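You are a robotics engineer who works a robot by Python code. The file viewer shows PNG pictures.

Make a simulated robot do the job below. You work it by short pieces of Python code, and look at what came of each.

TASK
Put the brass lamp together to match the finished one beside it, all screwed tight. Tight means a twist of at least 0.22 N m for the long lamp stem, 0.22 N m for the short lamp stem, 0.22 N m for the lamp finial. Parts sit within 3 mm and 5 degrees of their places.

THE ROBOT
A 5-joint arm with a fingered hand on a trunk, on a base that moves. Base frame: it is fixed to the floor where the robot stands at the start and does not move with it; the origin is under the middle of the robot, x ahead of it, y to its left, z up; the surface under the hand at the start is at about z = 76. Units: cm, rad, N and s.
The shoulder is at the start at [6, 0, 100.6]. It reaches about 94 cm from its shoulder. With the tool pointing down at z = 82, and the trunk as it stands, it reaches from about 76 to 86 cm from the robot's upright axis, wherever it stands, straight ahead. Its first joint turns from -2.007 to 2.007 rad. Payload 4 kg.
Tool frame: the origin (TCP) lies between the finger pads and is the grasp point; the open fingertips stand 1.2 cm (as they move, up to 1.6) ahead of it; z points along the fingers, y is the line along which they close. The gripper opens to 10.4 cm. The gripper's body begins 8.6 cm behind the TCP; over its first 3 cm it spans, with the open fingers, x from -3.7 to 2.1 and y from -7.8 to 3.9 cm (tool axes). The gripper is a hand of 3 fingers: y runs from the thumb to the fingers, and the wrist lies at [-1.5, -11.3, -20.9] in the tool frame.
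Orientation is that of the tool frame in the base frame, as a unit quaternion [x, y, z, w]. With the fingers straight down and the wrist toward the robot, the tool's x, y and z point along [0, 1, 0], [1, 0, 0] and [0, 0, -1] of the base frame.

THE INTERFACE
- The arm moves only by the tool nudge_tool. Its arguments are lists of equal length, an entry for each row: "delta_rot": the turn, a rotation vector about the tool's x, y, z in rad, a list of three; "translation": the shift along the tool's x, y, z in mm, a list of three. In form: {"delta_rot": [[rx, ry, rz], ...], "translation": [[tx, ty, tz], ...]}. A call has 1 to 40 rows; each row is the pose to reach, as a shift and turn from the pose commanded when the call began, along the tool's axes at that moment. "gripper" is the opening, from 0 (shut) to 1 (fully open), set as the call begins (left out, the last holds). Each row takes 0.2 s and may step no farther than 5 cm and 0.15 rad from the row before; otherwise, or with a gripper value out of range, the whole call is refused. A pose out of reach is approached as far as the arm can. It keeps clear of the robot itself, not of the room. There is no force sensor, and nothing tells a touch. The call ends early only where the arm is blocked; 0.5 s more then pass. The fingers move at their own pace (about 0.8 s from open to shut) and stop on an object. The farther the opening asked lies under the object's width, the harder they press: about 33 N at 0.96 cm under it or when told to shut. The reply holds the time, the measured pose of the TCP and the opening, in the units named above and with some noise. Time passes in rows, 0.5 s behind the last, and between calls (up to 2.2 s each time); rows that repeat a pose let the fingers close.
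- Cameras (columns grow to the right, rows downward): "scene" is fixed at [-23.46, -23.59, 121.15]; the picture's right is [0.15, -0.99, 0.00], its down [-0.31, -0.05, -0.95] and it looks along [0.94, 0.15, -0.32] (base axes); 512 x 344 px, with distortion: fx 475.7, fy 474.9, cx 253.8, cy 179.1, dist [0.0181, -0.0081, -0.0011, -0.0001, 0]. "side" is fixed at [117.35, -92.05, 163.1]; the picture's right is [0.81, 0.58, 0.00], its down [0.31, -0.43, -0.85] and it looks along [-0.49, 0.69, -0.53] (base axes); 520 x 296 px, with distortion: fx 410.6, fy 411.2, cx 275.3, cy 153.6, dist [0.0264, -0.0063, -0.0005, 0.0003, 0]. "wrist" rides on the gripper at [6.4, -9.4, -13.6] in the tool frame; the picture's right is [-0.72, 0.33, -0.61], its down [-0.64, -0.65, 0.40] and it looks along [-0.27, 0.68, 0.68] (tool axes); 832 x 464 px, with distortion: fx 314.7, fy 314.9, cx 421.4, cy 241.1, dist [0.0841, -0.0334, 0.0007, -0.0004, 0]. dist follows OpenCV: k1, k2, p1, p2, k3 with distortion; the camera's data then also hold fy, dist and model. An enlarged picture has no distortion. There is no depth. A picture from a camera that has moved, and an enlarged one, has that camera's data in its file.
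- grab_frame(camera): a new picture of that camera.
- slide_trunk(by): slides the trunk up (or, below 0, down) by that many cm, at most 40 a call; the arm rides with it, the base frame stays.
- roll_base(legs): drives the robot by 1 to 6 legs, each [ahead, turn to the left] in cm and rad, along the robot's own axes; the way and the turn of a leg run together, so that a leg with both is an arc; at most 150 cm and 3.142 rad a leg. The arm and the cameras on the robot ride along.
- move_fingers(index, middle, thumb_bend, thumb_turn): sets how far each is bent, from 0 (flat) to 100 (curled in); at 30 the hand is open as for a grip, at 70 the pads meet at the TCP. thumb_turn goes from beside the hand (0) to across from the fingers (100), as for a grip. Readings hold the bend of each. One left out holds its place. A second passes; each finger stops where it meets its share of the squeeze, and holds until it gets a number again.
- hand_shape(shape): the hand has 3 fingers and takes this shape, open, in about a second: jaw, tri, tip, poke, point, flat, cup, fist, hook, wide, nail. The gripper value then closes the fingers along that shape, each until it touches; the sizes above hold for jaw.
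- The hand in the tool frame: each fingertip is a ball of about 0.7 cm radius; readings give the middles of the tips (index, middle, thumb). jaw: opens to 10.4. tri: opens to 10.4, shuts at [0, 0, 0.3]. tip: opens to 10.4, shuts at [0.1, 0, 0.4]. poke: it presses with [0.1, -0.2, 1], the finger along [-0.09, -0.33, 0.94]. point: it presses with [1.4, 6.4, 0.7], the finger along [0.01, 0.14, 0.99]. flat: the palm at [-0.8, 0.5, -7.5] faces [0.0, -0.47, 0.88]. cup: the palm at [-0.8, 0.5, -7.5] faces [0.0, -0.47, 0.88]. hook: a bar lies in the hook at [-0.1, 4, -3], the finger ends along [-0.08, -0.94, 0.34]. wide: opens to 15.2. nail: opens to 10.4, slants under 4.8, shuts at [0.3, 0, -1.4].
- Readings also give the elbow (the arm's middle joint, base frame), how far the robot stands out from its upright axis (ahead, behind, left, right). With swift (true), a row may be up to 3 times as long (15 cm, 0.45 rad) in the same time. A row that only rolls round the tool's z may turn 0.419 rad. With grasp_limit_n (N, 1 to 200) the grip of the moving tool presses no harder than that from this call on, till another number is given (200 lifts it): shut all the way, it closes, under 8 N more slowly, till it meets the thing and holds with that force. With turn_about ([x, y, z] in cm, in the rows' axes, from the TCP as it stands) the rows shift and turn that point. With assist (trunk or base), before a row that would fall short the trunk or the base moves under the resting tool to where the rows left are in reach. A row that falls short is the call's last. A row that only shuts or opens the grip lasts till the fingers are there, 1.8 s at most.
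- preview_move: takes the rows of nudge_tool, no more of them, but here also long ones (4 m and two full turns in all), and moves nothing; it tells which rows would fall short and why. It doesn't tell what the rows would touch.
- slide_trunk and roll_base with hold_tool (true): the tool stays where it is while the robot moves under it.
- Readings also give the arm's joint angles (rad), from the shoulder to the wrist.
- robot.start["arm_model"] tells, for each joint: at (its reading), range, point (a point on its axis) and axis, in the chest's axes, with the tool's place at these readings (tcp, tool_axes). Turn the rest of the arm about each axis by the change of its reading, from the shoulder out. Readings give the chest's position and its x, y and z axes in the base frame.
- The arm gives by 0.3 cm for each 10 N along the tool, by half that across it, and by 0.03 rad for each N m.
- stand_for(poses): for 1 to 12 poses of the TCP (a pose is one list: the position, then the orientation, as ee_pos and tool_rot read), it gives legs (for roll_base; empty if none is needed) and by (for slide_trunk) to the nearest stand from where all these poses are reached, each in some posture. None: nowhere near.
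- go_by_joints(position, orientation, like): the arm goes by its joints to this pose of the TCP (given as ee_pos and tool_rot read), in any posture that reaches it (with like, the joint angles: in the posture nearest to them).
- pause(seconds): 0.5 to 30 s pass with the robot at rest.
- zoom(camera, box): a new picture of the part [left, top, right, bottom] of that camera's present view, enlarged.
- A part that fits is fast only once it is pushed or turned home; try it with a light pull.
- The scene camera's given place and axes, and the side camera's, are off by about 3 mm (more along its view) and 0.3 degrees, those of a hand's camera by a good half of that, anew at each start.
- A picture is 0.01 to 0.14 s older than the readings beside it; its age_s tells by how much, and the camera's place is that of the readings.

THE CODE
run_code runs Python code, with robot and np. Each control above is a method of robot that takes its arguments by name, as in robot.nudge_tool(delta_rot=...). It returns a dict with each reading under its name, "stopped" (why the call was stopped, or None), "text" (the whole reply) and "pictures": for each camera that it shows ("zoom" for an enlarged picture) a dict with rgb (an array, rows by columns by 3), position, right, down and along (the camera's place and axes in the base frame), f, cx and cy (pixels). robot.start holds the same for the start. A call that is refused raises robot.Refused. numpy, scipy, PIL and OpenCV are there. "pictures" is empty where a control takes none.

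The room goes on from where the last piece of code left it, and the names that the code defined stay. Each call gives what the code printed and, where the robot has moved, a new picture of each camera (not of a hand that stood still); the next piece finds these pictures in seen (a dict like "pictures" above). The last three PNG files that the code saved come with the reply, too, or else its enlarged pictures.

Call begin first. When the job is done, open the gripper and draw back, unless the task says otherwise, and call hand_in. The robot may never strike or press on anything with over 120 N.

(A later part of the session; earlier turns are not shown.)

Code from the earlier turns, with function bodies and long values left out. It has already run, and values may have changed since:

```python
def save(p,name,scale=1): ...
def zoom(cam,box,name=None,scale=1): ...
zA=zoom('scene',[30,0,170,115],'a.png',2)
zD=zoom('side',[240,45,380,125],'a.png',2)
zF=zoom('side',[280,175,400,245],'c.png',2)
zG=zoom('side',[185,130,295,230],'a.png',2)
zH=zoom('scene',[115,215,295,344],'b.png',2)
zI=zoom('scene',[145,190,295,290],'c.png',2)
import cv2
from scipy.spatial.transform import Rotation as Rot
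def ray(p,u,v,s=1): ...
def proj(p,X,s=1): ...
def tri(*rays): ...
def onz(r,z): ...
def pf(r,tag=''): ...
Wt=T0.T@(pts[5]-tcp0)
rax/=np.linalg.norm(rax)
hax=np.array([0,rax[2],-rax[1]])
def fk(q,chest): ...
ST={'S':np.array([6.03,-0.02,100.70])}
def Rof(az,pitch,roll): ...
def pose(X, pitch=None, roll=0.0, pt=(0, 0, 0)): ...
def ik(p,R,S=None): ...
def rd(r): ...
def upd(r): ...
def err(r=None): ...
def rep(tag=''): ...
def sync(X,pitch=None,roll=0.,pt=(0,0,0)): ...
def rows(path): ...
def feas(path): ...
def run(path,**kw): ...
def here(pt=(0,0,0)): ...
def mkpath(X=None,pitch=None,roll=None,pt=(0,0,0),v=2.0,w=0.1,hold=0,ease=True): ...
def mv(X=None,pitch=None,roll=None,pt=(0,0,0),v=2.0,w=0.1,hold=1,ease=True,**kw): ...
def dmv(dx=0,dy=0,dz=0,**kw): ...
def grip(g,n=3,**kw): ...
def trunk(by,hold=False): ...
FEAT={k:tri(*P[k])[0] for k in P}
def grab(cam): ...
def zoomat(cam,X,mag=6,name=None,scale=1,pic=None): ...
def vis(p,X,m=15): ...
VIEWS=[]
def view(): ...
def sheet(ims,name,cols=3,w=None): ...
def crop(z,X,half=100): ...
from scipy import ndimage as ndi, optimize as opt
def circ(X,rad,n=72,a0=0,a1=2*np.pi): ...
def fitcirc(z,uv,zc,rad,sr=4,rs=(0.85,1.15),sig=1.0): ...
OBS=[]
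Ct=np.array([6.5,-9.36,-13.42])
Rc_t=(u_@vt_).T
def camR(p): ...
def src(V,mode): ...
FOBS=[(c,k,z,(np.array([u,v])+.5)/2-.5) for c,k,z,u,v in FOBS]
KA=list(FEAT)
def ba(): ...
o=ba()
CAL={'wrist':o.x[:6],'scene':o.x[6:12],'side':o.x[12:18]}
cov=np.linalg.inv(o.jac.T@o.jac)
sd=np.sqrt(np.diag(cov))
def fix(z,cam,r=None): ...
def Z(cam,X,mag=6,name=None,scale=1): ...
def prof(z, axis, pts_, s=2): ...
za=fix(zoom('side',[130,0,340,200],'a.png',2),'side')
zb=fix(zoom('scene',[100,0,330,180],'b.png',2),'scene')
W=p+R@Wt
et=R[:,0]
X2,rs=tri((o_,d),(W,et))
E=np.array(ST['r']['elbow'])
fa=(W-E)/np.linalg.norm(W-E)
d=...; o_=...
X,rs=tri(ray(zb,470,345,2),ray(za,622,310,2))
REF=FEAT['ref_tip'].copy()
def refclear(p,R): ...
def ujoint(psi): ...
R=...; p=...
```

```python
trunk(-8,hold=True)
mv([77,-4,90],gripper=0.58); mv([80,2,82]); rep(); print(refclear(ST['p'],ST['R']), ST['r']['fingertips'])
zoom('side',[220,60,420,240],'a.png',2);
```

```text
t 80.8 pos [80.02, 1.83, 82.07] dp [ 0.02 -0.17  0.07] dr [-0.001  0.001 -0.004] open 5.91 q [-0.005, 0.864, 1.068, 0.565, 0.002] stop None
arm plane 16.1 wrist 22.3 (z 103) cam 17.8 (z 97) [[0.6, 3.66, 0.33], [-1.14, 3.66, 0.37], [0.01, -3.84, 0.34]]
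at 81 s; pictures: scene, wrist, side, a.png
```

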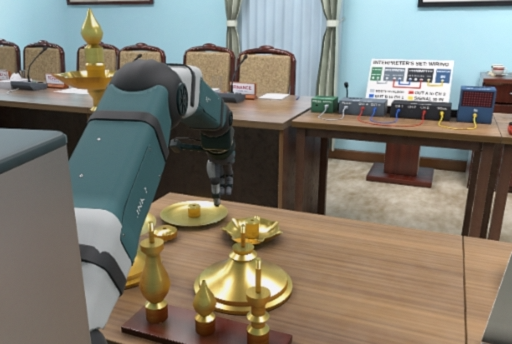

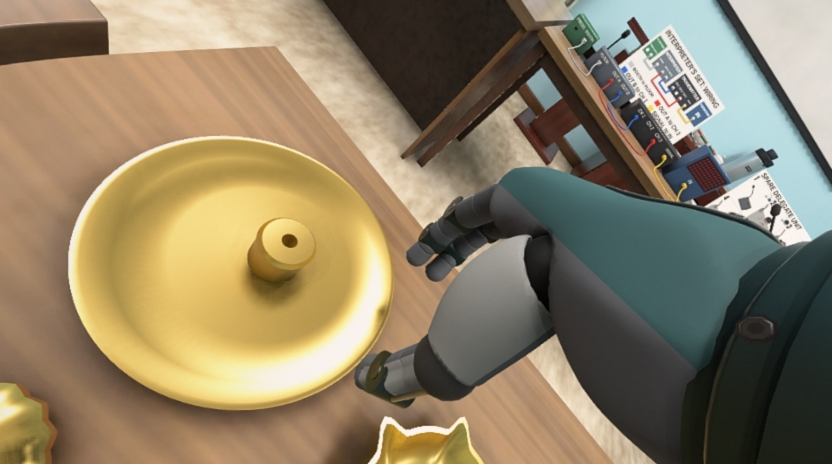

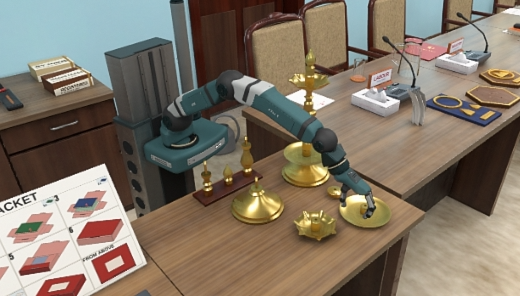

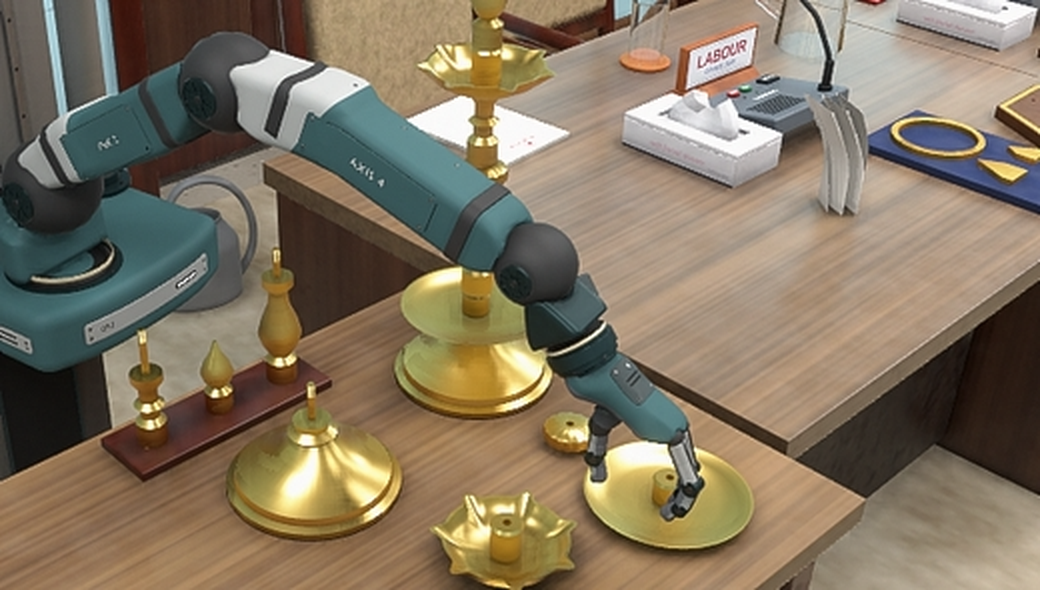

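```python
GP=np.array([-0.2,0.03,0.0])
def hole(X,name=None,sr=14,rad=0.433):
    z=Z('wrist',X); uv,rr,s=fitcirc(z,proj(z,X)[0],X[2],rad,sr=sr,rs=(0.95,1.05),sig=3)
    uv,rr,s=fitcirc(z,uv,X[2],rad,sr=2,rs=(0.95,1.05),sig=1)
    Y=onz(ray(z,*uv),X[2])
    if name:
        im=z['rgb'].copy()
        for q in proj(z,circ(Y,rr,24)): cv2.circle(im,tuple(np.round(q).astype(int)),1,(0,0,255),-1)
        save(im,name)
    return Y,rr,s,z,uv
print(hole(FEAT['tray_hole'])[:3])
T=FEAT['tray_hole']
mv([80,3,80.4],v=1); mv([T[0],T[1],80.2],pt=GP,v=1); rep()
print(hole(FEAT['tray_hole'])[:3])
mv([T[0],T[1],78.15],pt=GP,v=0.5); rep()
print(hole(FEAT['tray_hole'],'a.png')[:3])
Z('side',T,5,'b.png',2);
```

```text
(array([80.586,  8.731, 78.923]), np.float64(0.4361557654060658), np.float64(6.629440911349413))
 t 84.1 pos [80.71, 8.83, 80.05] dp [ 0.14  -0.108 -0.15 ] dr [-0.     0.003 -0.002] open 5.91 q [-0.098, 0.927, 1.007, 0.565, 0.0] stop None
(array([80.579,  8.715, 78.923]), np.float64(0.4367008595619489), np.float64(5.93037730719958))
 t 85.8 pos [80.68, 8.83, 78.07] dp [ 0.11  -0.108 -0.08 ] dr [-0.     0.003 -0.   ] open 5.91 q [-0.098, 0.951, 1.021, 0.527, -0.002] stop None
(array([80.621,  8.765, 78.923]), np.float64(0.4384875332785259), np.float64(5.786661915918234))
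at 86 s; pictures: scene, wrist, side, a.png, b.png
```

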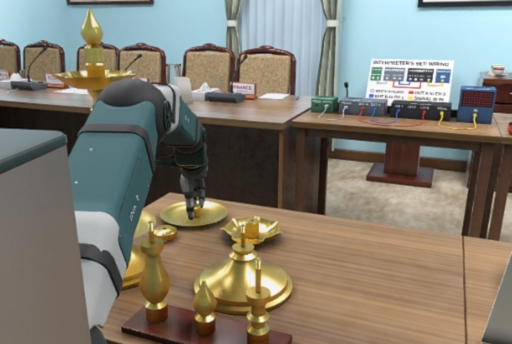

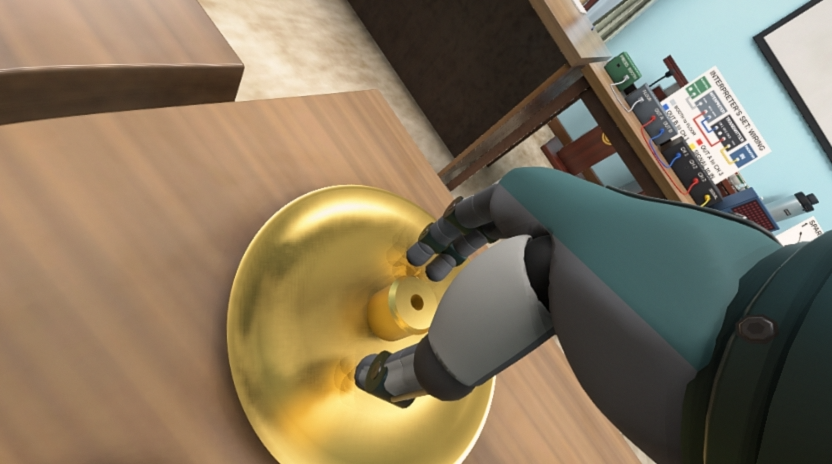

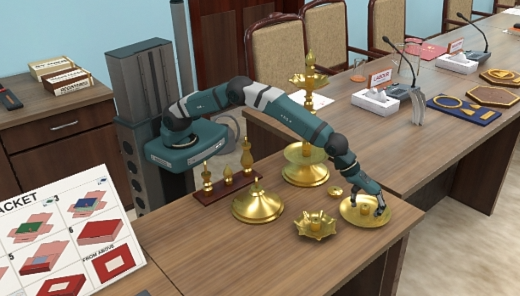

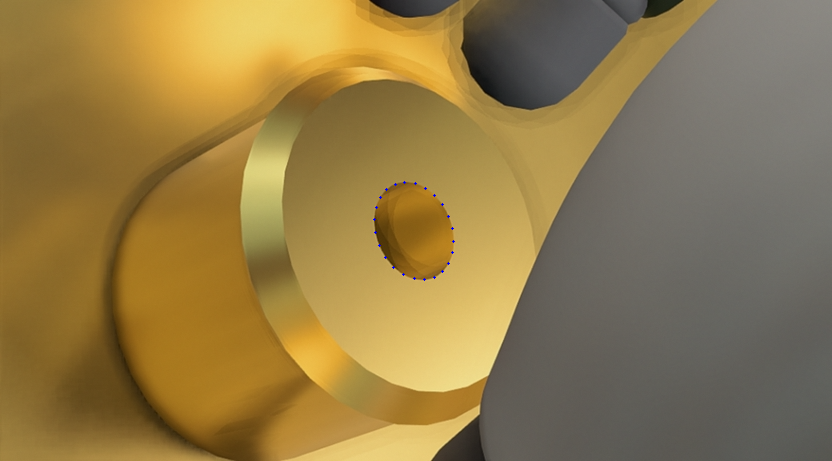

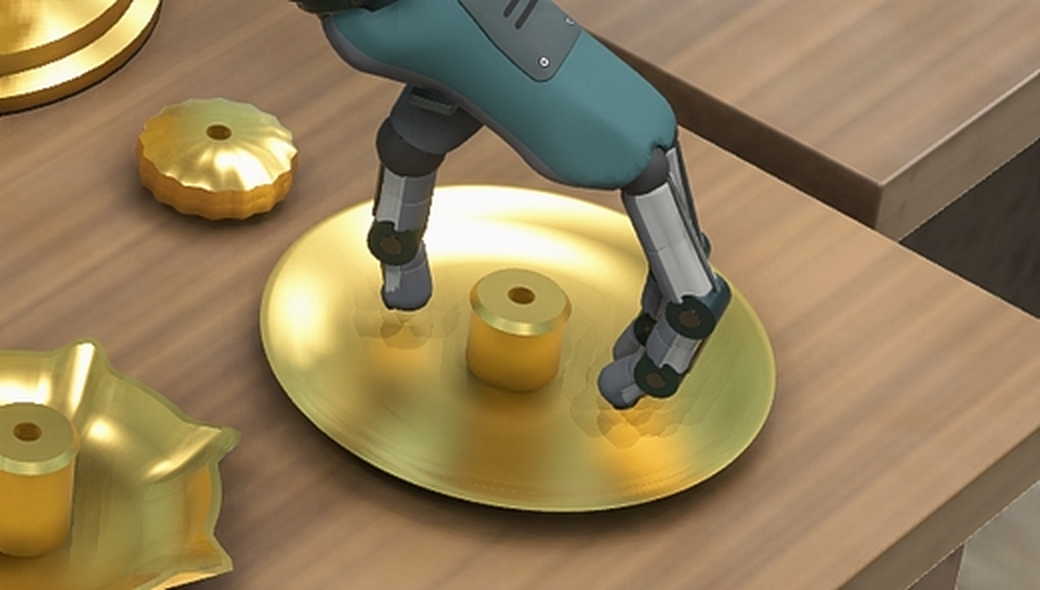

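```python
def fkr(r=None):
    r=r or ST['r']; return fk(r['joint angles'],[0,0,r['chest position'][2]])
grip(0.36,3); r=grip(0.0,8,grasp_limit_n=20); rep(); print(r['fingertips'],r['bend'])
print(hole(FEAT['tray_hole'],sr=20)[:3], fkr()[0])
Z('side',T,5,'b.png',2);
dmv(dz=1.5,v=0.4); rep(); print(ST['r']['fingertips'],fkr()[0])
print(hole(FEAT['tray_hole']+[0,0,1.5],'a.png',sr=20)[:3])
Z('side',T,5,'c.png',2);
```

```text
t 89.8 pos [80.63, 8.79, 78.04] dp [ 0.06  -0.148 -0.11 ] dr [-0.     0.003 -0.   ] open 1.94 q [-0.096, 0.949, 1.025, 0.524, 0.0] stop None
[[0.62, 1.69, 0.39], [-1.07, 1.46, 0.18], [0.0, -1.87, 0.27]] [62.0, 65.0, 61.0, 100.0]
(array([80.662,  8.681, 78.923]), np.float64(0.44000406049038665), np.float64(5.558342679371854)) [80.645  8.693 78.101]
 t 91.7 pos [80.65, 8.89, 79.58] dp [ 0.08  -0.048 -0.07 ] dr [-0.     0.003 -0.   ] open 1.93 q [-0.098, 0.934, 1.012, 0.553, -0.002] stop None
[[0.62, 1.69, 0.39], [-1.18, 1.47, 0.47], [0.0, -1.87, 0.27]] [80.631  8.835 79.49 ]
(array([80.574,  8.873, 80.423]), np.float64(0.43248604228386284), np.float64(5.043139977445045))
at 92 s; pictures: scene, wrist, side, b.png, a.png, c.png
```

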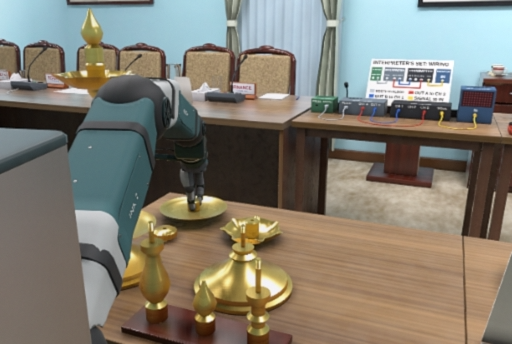

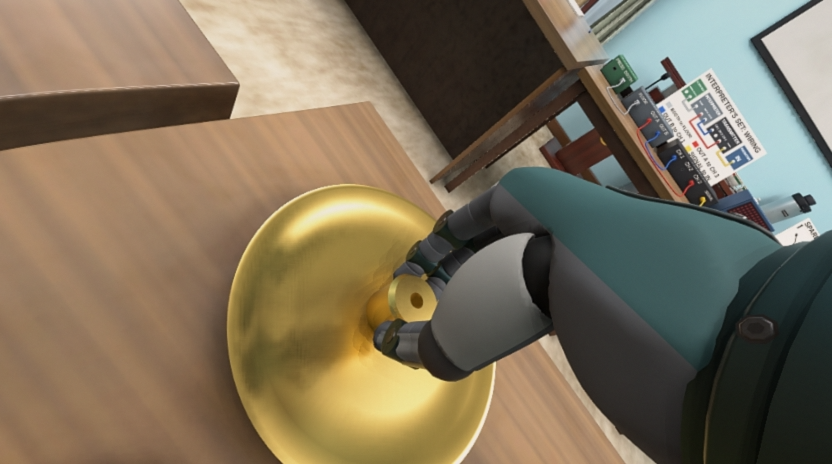

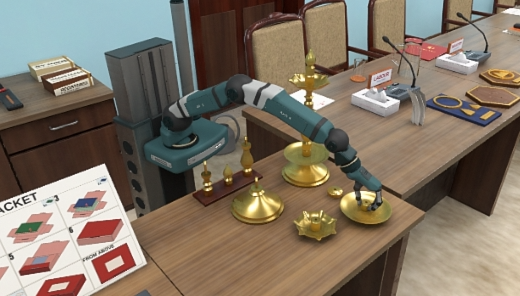

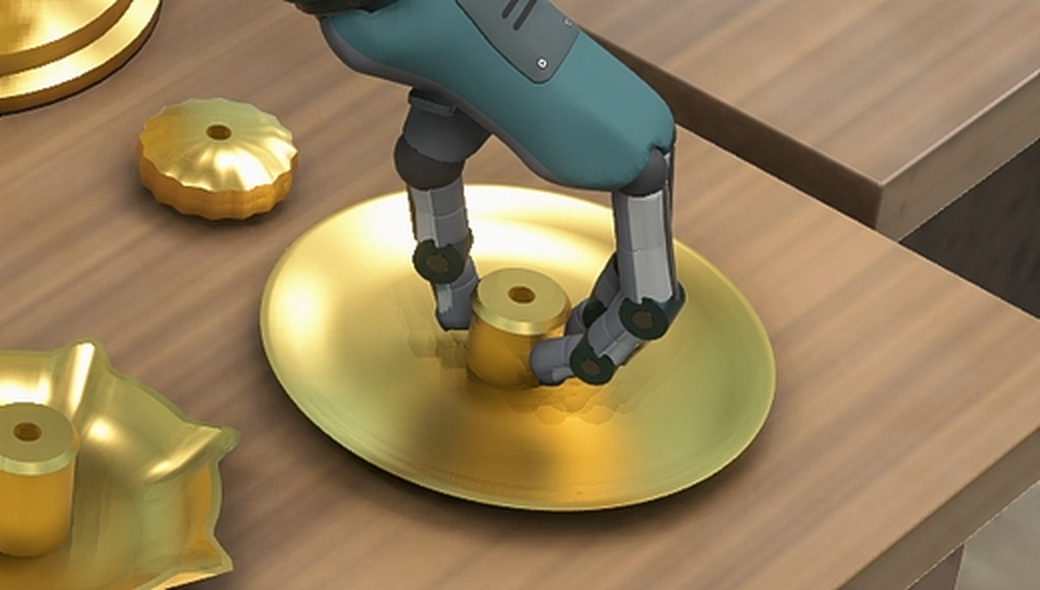

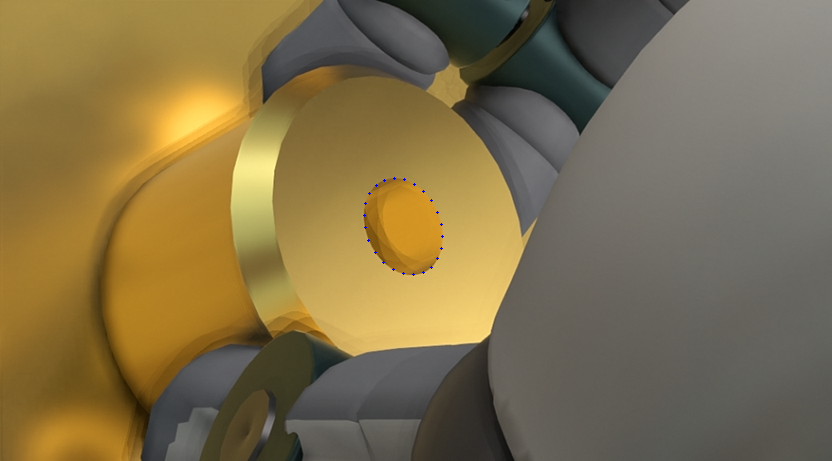

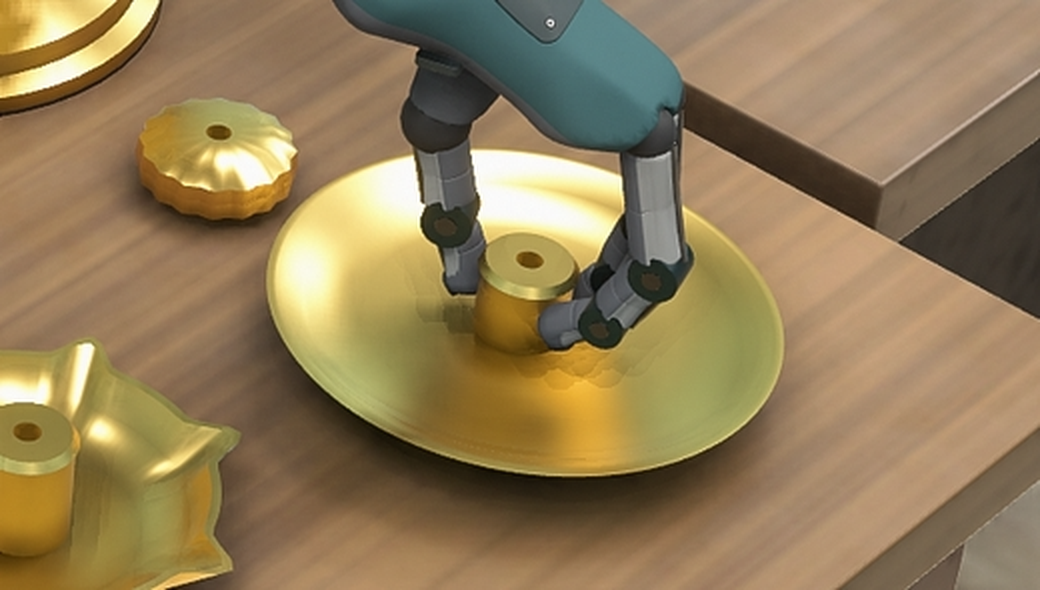

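```python
B=FEAT['base_tip'].copy()
dmv(dz=1.3,v=0.7,hold=0); mv([81,3,81.5],v=1.2,hold=0); mv([79,-2,87],v=1.5,hold=0); mv([68,-7,94],v=1.5,hold=0); mv([B[0],B[1],93],pt=GP,v=1.5,hold=3); rep(); print(ST['r']['fingertips'])
zs=Z('scene',[B[0],B[1],89.5],4,'a.png',2); zd=Z('side',[B[0],B[1],89.5],5,'b.png',2); zw=fix(grab('wrist'),'wrist')
```

```text
t 104.2 pos [50.4, -9.05, 93.09] dp [ 0.063 -0.136  0.09 ] dr [-0.003  0.     0.   ] open 1.82 q [0.234, -0.089, 2.138, 0.447, -0.005] stop None
[[0.49, 1.7, 0.4], [-1.04, 1.49, 0.41], [-0.07, -1.89, 0.33]]
at 104 s; pictures: scene, wrist, side, a.png, b.png
```

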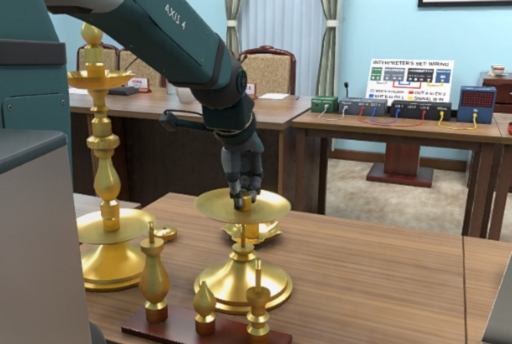

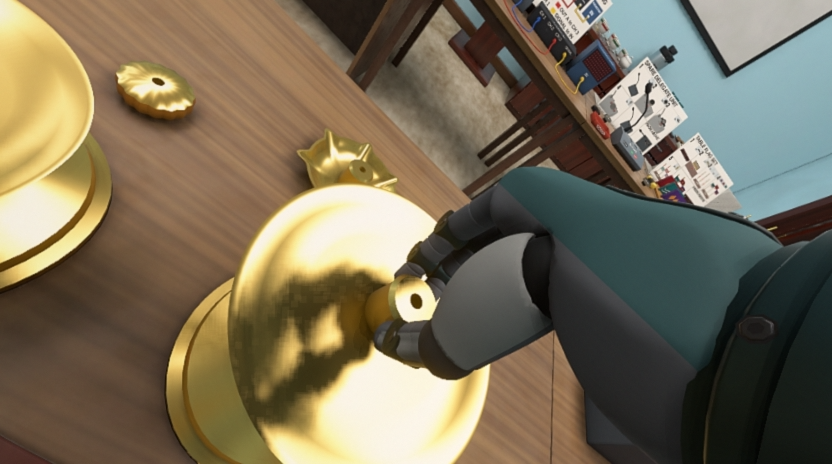

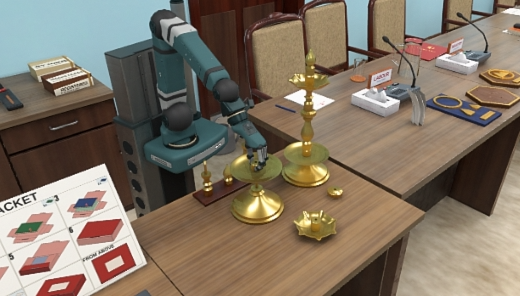

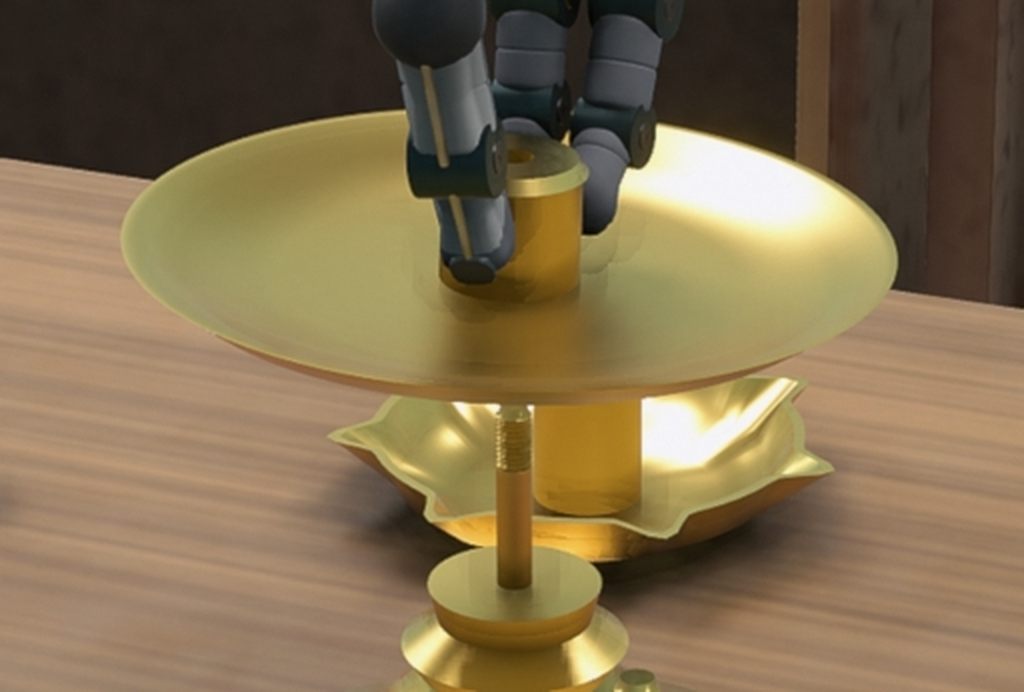

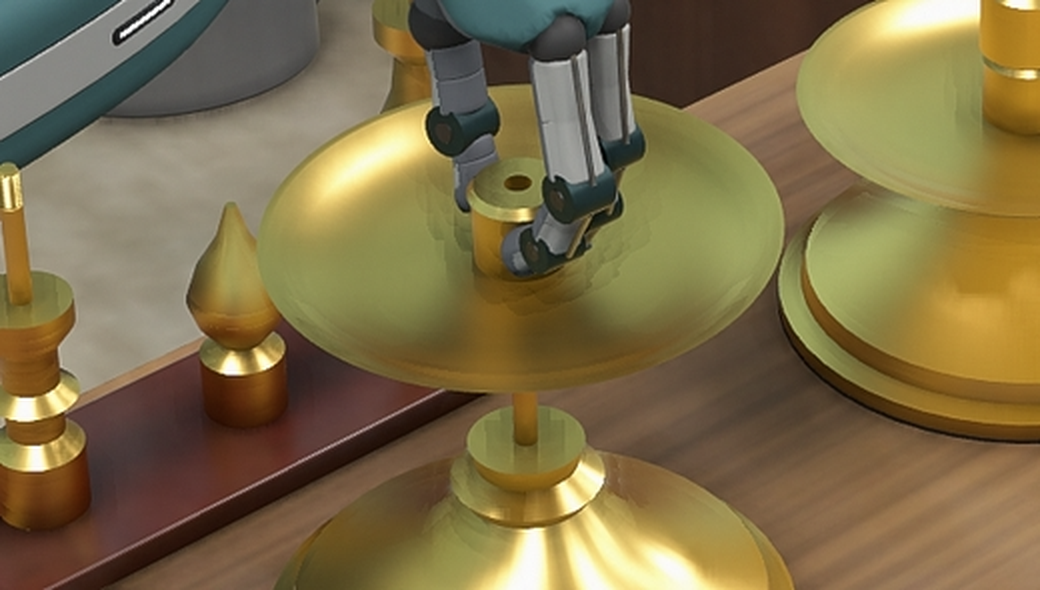

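```python
def circ3(c,tilt,rad,n=120):
    a=np.linspace(0,2*np.pi,n,endpoint=False); Rr=Rot.from_rotvec([-tilt[1],tilt[0],0]).as_matrix()
    return np.array(c)+rad*np.stack([np.cos(a),np.sin(a),0*a],1)@Rr.T
def edges(z,e,nrm,sr,sig=1.0,thr=4):
    im=z['rgb'].astype(float); H,W=im.shape[:2]
    ts=np.arange(-sr-3,sr+3.01,0.25); t=np.stack([-nrm[:,1],nrm[:,0]],1)
    prof_=0
    for k in (-1.5,0,1.5):
        Q=e[:,None,:]+ts[None,:,None]*nrm[:,None,:]+k*t[:,None,:]
        prof_=prof_+np.stack([ndi.map_coordinates(im[...,c],[Q[...,1],Q[...,0]],order=1,mode='nearest') for c in range(3)],-1)/3
    g=np.linalg.norm(ndi.gaussian_filter1d(prof_,sig*4,axis=1,order=1)*4,axis=2); g[:,np.abs(ts)>sr]=0
    j=g.argmax(1); ok=(g.max(1)>thr)&(np.abs(ts[j])<sr-0.2)&(e[:,0]>3)&(e[:,0]<W-4)&(e[:,1]>3)&(e[:,1]<H-4)
    return e+ts[j][:,None]*nrm,ok
def fit3(zs_,model,x0,prior,srs=(8,4,2.5,2),draw=None,scale=2):
    # model(x)-> list of closed curves (n,3); prior: sigma of each parameter
    x0=np.array(x0,float);x=x0.copy();prior=np.array(prior,float)
    for sr in srs:
        data=[]
        for z in zs_:
            for ci,C in enumerate(model(x)):
                e=proj(z,C); t=np.roll(e,-1,0)-np.roll(e,1,0); t/=np.linalg.norm(t,axis=1)[:,None]; nr=np.stack([t[:,1],-t[:,0]],1)
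                q,ok=edges(z,e,nr,sr); data.append((z,ci,q,nr,ok))
        def res(x):
            Cs=model(x); return np.concatenate([((proj(z,Cs[ci])-q)*nr).sum(1)[ok] for z,ci,q,nr,ok in data]+[(x-x0)/prior*0.3])
        o=opt.least_squares(res,x,loss='cauchy',f_scale=max(0.4,sr/6),x_scale=np.minimum(prior,0.1)); x=o.x
    if draw:
        for z,nm in zip(zs_,draw):
            if not nm: continue
            s=scale if z['rgb'].shape[1]<600 else 1
            im=cv2.resize(z['rgb'],None,fx=s,fy=s,interpolation=cv2.INTER_CUBIC)
            for C in model(x):
                for q in proj(z,C[::2],s): cv2.circle(im,tuple(np.round(q).astype(int)),1,(255,0,0),-1)
            save(im,nm)
    return x,np.median(np.abs(o.fun)),len(o.fun)
ringm=lambda x:[circ3(x[:3],x[3:5],x[5])]
xb=fit3([zs,zd],ringm,[B[0],B[1],83.9,0,0,1.92],[.3,.3,.3,1e-4,1e-4,.1],srs=(4,2.5,2));print('shoulder',xb)
xt=fit3([zs,zd],ringm,[B[0],B[1],92.1,0,0,8.23],[.5,.5,.5,.05,.05,.1],srs=(14,8,4,2.5,2),draw=['a.png','b.png']);print('rim',xt)
xw=fit3([zw],ringm,xt[0],[.5,.5,.5,.05,.05,.001],draw=['c.png']);print('rim wrist',xw)
h=hole(np.array([B[0],B[1],93.8]),sr=20); print(h[:3]); print(tri(ray(h[3],*h[4]),ray(zd,517.5,182.5,2)))
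```

```text
shoulder (array([50.337, -9.111, 83.897,  0.   , -0.   ,  1.906]), np.float64(0.011402887972868102), 224)
rim (array([50.38 , -9.082, 92.002,  0.005, -0.042,  8.213]), np.float64(0.21201202497904656), 208)
rim wrist (array([50.348, -9.163, 91.753, -0.02 , -0.043,  8.213]), np.float64(0.13564398303531167), 74)
(array([50.334, -9.06 , 93.8  ]), np.float64(0.4287243657000806), np.float64(9.329995490357838))
(array([50.352, -9.102, 93.75 ]), [0.015, 0.015])
at 104 s; pictures: a.png, b.png, c.png
```

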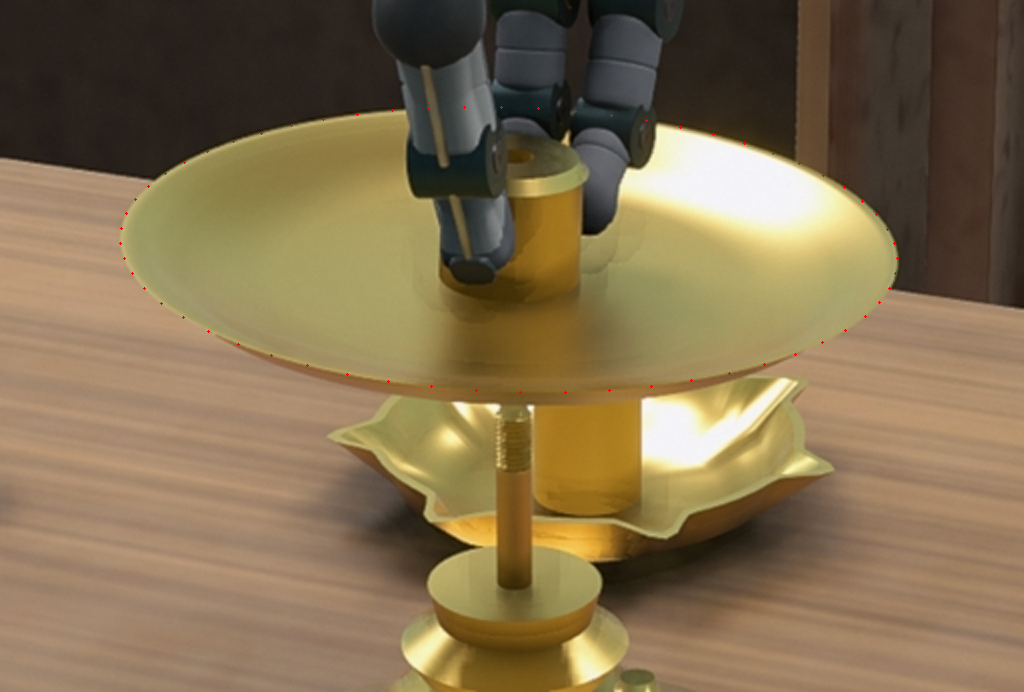

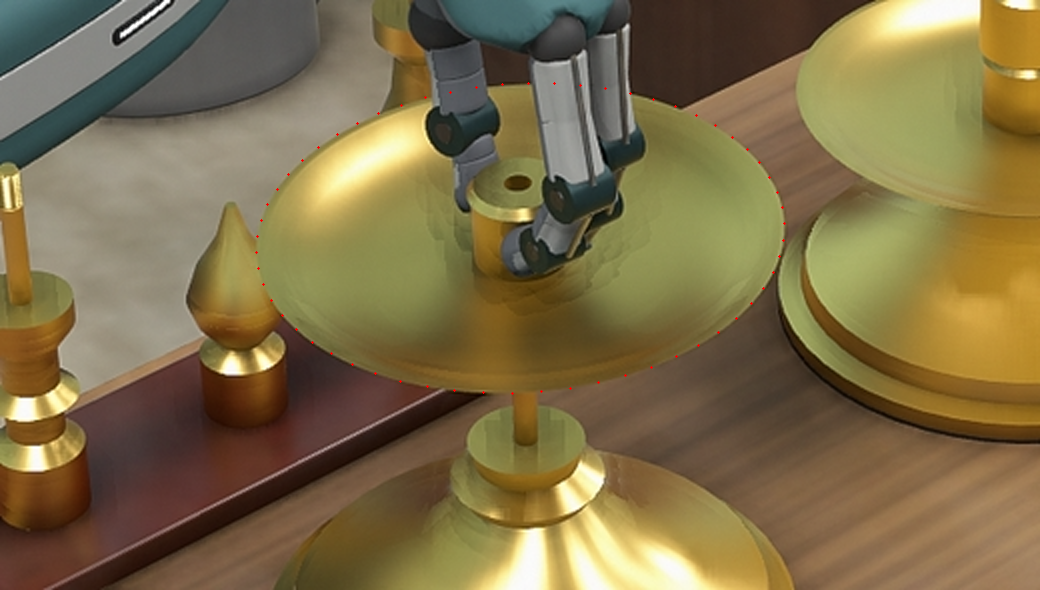

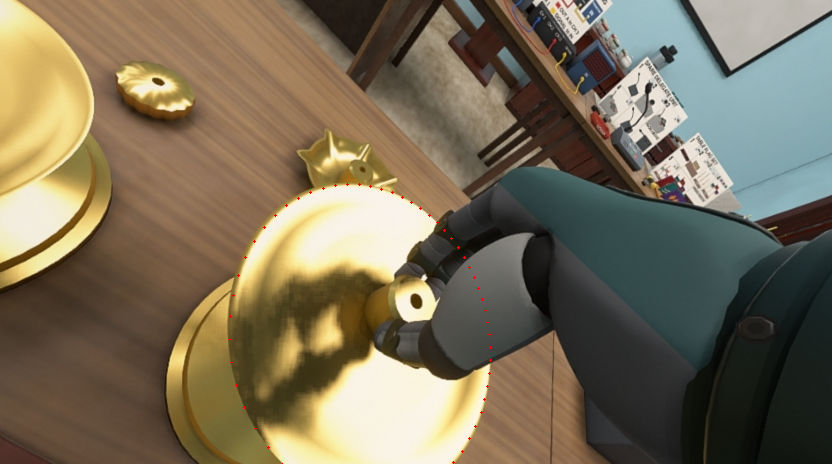

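```python
def upright(a):
    at=ST['R'].T@(np.array(a,float)/np.linalg.norm(a))
    o=opt.least_squares(lambda x:(Rof(0,*x)@at)[:2],[ST['pitch'],ST['roll']]); return o.x
def intool(X): return ST['R'].T@(np.array(X,float)-ST['p'])
AX=np.array([50.337,-9.111])
def meas_tray(zc,draw=True):
    zs=Z('scene',[*AX,zc-1],4); zd=Z('side',[*AX,zc-1],5)
    x,m,n=fit3([zs,zd],ringm,[*AX,zc,0,0,8.213],[.5,.5,.5,.05,.05,.02],srs=(14,8,4,2.5,2),draw=['a.png','b.png'] if draw else None)
    a=np.array([x[3],x[4],1]); bot=x[:3]-1.2*a; print('rim',x,round(m,2),'bottom',bot,'off',bot[:2]-AX); return bot,a
a=np.array([0.0,-0.042,1]); bot=np.array([50.375,-9.03,90.8])
pi_,ro=upright(a); PT=intool(bot); print(pi_,ro,PT)
mv([*AX,88.5],pi_,ro,pt=PT,v=0.4,hold=2); rep()
bot,a=meas_tray(89.7)
h=hole(np.array([*AX,bot[2]+2.95]),sr=20); print(h[:3])
```

```text
0.914342326725509 -0.0669758927859937 [-0.104  0.064  2.2  ]
 t 106.5 pos [50.43, -9.05, 90.66] dp [ 0.143 -0.145 -0.033] dr [ 0.001  0.002 -0.001] open 1.86 q [0.229, -0.059, 2.182, 0.367, -0.068] stop None
rim [50.357 -9.039 89.564  0.011 -0.009  8.209] 0.18 bottom [50.344 -9.028 88.364] off [0.007 0.083]
(array([50.37 , -9.037, 91.314]), np.float64(0.4343071751579489), np.float64(9.98146645754941))
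at 107 s; pictures: scene, wrist, side, a.png, b.png
```

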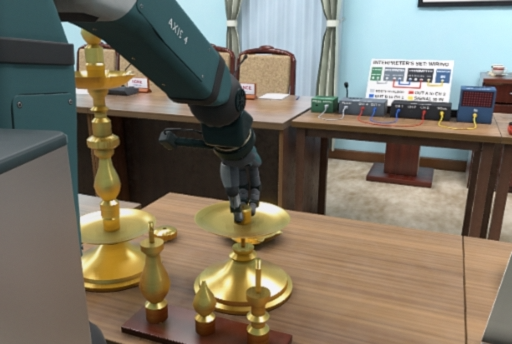

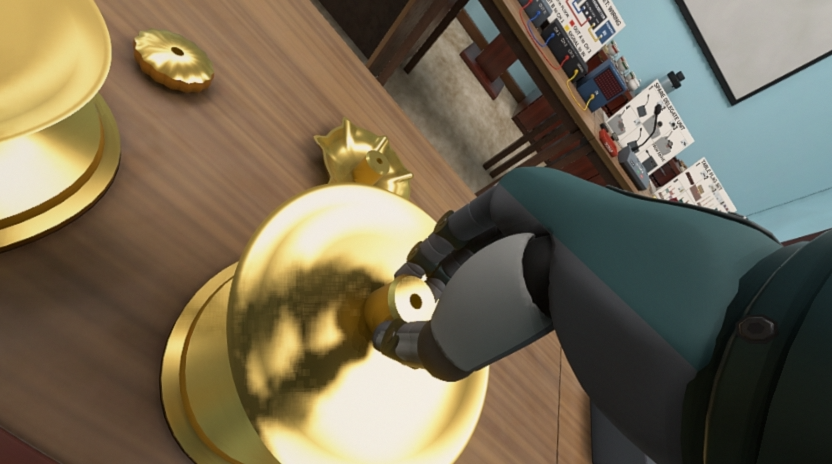

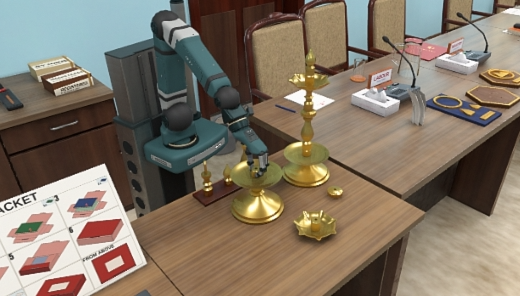

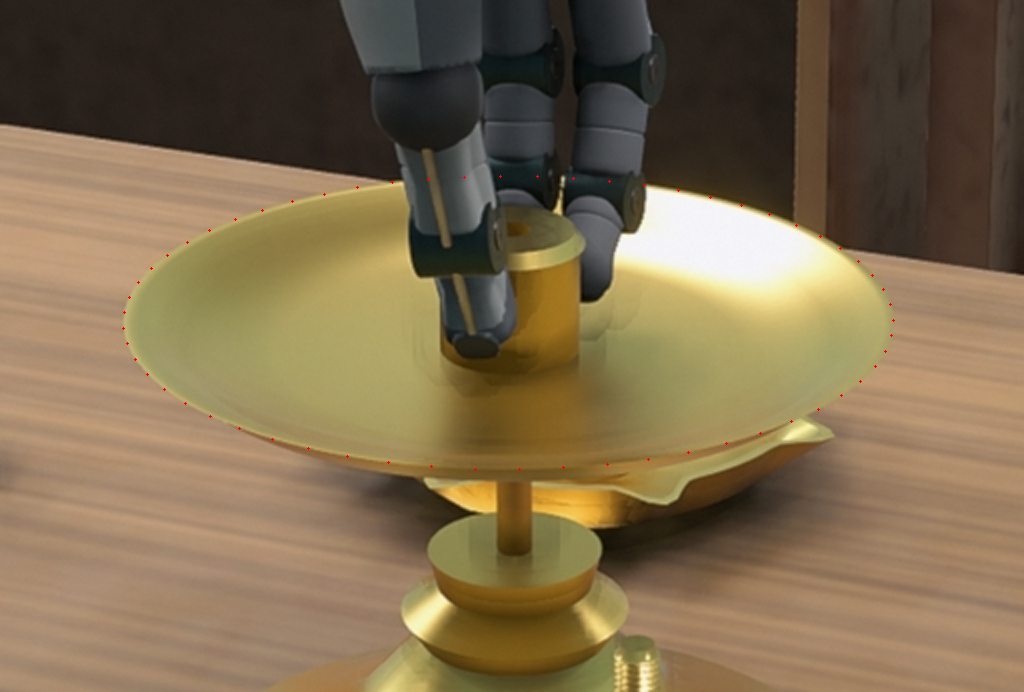

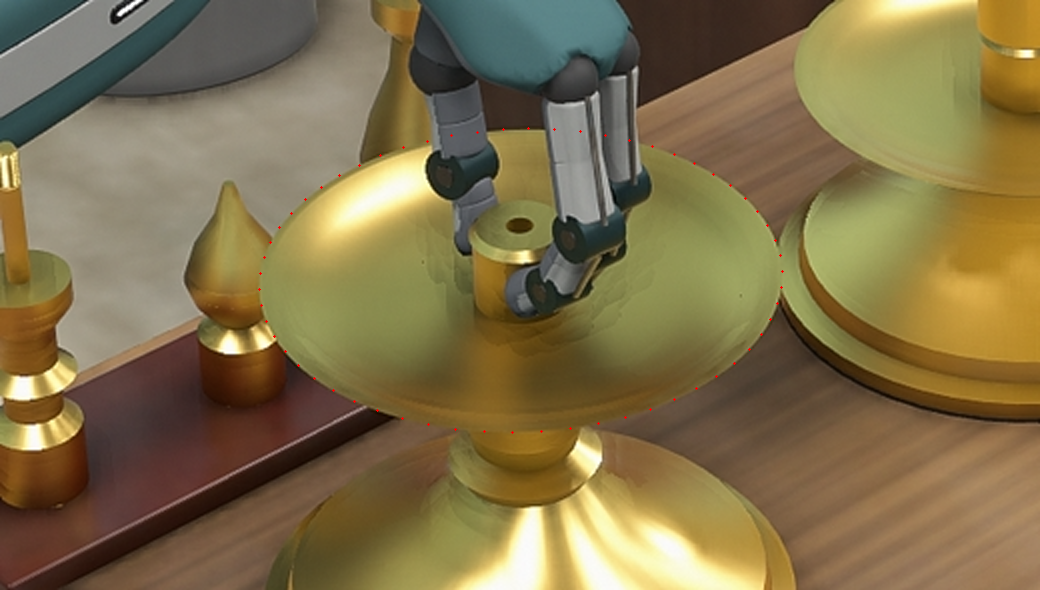

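```python
pi_,ro=upright(a); PT=intool(bot)
mv([*AX,88.3],pi_,ro,pt=PT,v=0.2,hold=2); rep()
bot,a=meas_tray(89.5,False)
PT=intool(bot) if np.linalg.norm(bot[:2]-AX)>0.05 else PT
mv([*AX,87.6],pt=PT,v=0.15,hold=2); rep(); print(fkr()[0]-ST['p'],ST['r']['fingertips'])
bot,a=meas_tray(88.8)
```

```text
t 107.2 pos [50.46, -9.02, 90.51] dp [ 0.206 -0.052 -0.117] dr [ 0.     0.005 -0.   ] open 1.86 q [0.229, -0.065, 2.192, 0.349, -0.079] stop None
rim [50.308 -9.072 89.496  0.001  0.001  8.211] 0.21 bottom [50.307 -9.073 88.296] off [-0.03   0.038]
 t 109.3 pos [50.34, -9.1, 89.88] dp [ 0.086 -0.132 -0.047] dr [ 0.     0.005 -0.   ] open 1.86 q [0.229, -0.056, 2.204, 0.328, -0.079] stop None
[ 0.098 -0.122 -0.022] [[0.49, 1.7, 0.4], [-1.04, 1.49, 0.41], [0.01, -1.81, 0.3]]
rim [50.277 -9.081 88.826 -0.001 -0.003  8.209] 0.22 bottom [50.279 -9.077 87.626] off [-0.058  0.034]
at 109 s; pictures: scene, wrist, side, a.png, b.png
```

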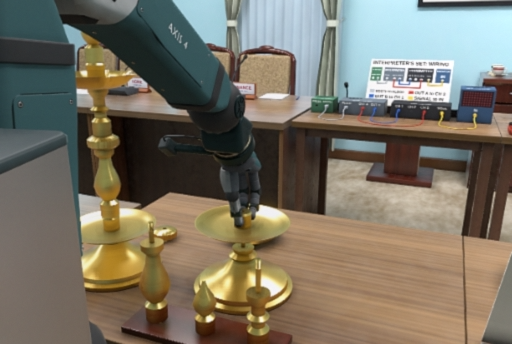

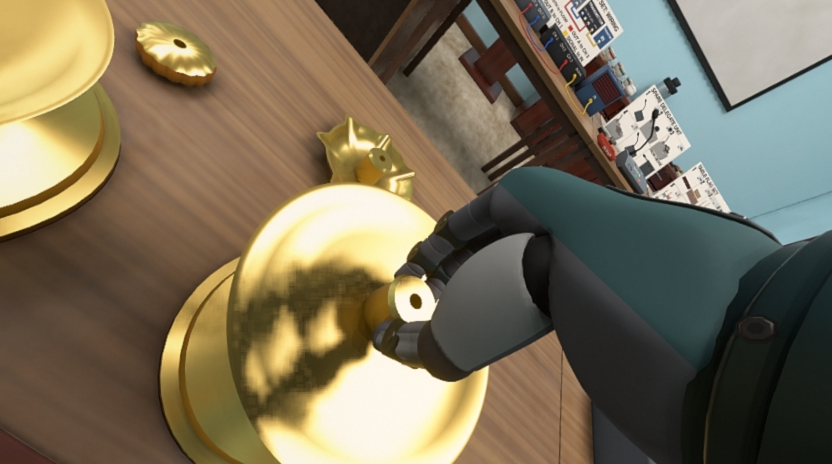

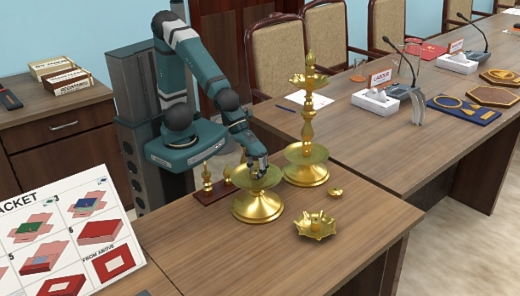

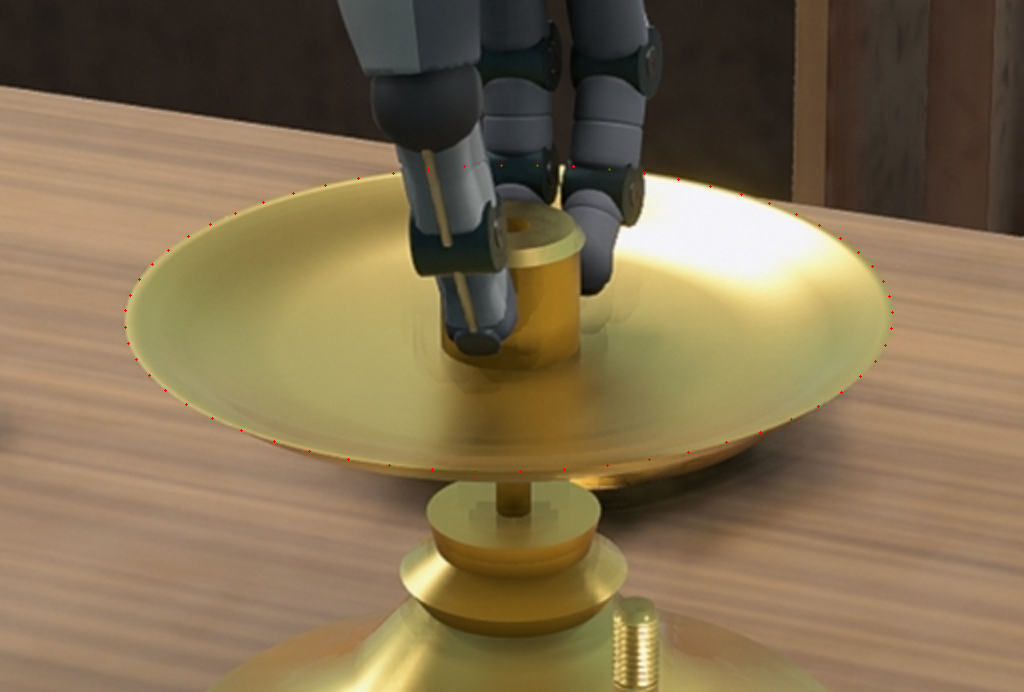

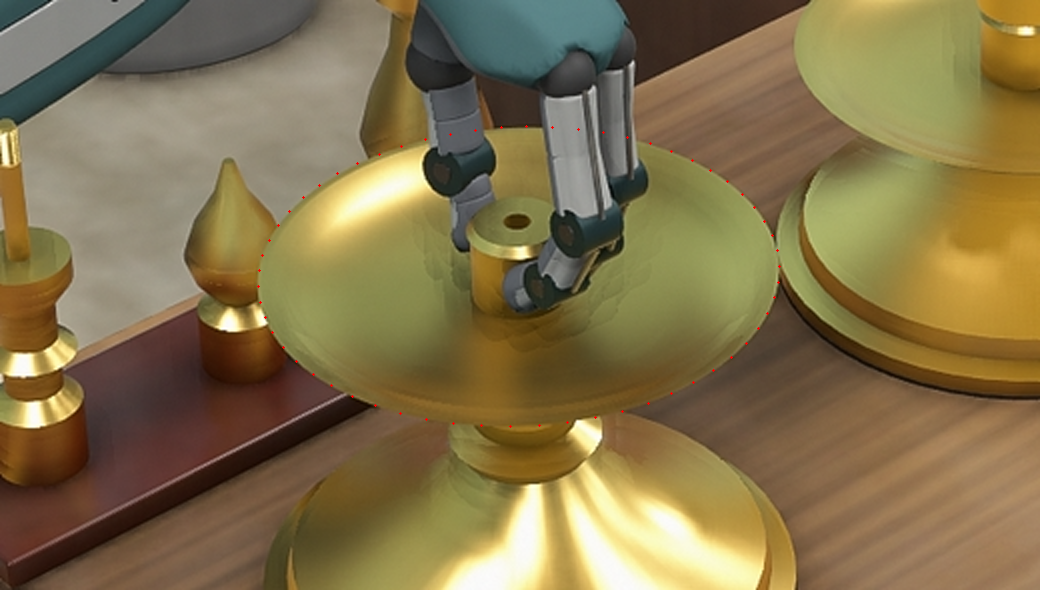

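```python
for zt in (87.0,86.2,85.2,84.3,83.95):
    mv([AX[0]+0.03,AX[1]-0.01,zt],pt=PT,v=0.25,hold=2)
    bot,a=meas_tray(zt+1.2); print(zt,fkr()[0]-ST['p'])
    if bot[2]-zt>0.15: print('lag');break
rep()
```

```text
rim [50.322 -9.059 88.249  0.003 -0.003  8.198] 0.23 bottom [50.319 -9.055 87.049] off [-0.018  0.056]
87.0 [ 0.123 -0.125 -0.025]
rim [50.297 -9.087 87.471 -0.002  0.003  8.202] 0.23 bottom [50.299 -9.091 86.271] off [-0.038  0.02 ]
86.2 [ 0.062 -0.111 -0.058]
rim [50.259 -9.122 86.473  0.003  0.005  8.205] 0.19 bottom [50.256 -9.129 85.273] off [-0.081 -0.018]
85.2 [ 0.011 -0.149 -0.029]
rim [50.281 -9.068 85.494 -0.007  0.007  8.199] 0.23 bottom [50.289 -9.077 84.294] off [-0.048  0.034]
84.3 [ 0.066 -0.112 -0.013]
rim [50.262 -9.089 85.117 -0.004  0.009  8.198] 0.25 bottom [50.267 -9.1   83.917] off [-0.07   0.011]
83.95 [ 0.127 -0.13   0.004]
 t 116.7 pos [50.47, -9.15, 86.14] dp [ 0.186 -0.172 -0.137] dr [ 0.002  0.006 -0.   ] open 1.79 q [0.229, 0.005, 2.255, 0.216, -0.08] stop None
at 117 s; pictures: scene, wrist, side, a.png, b.png
```

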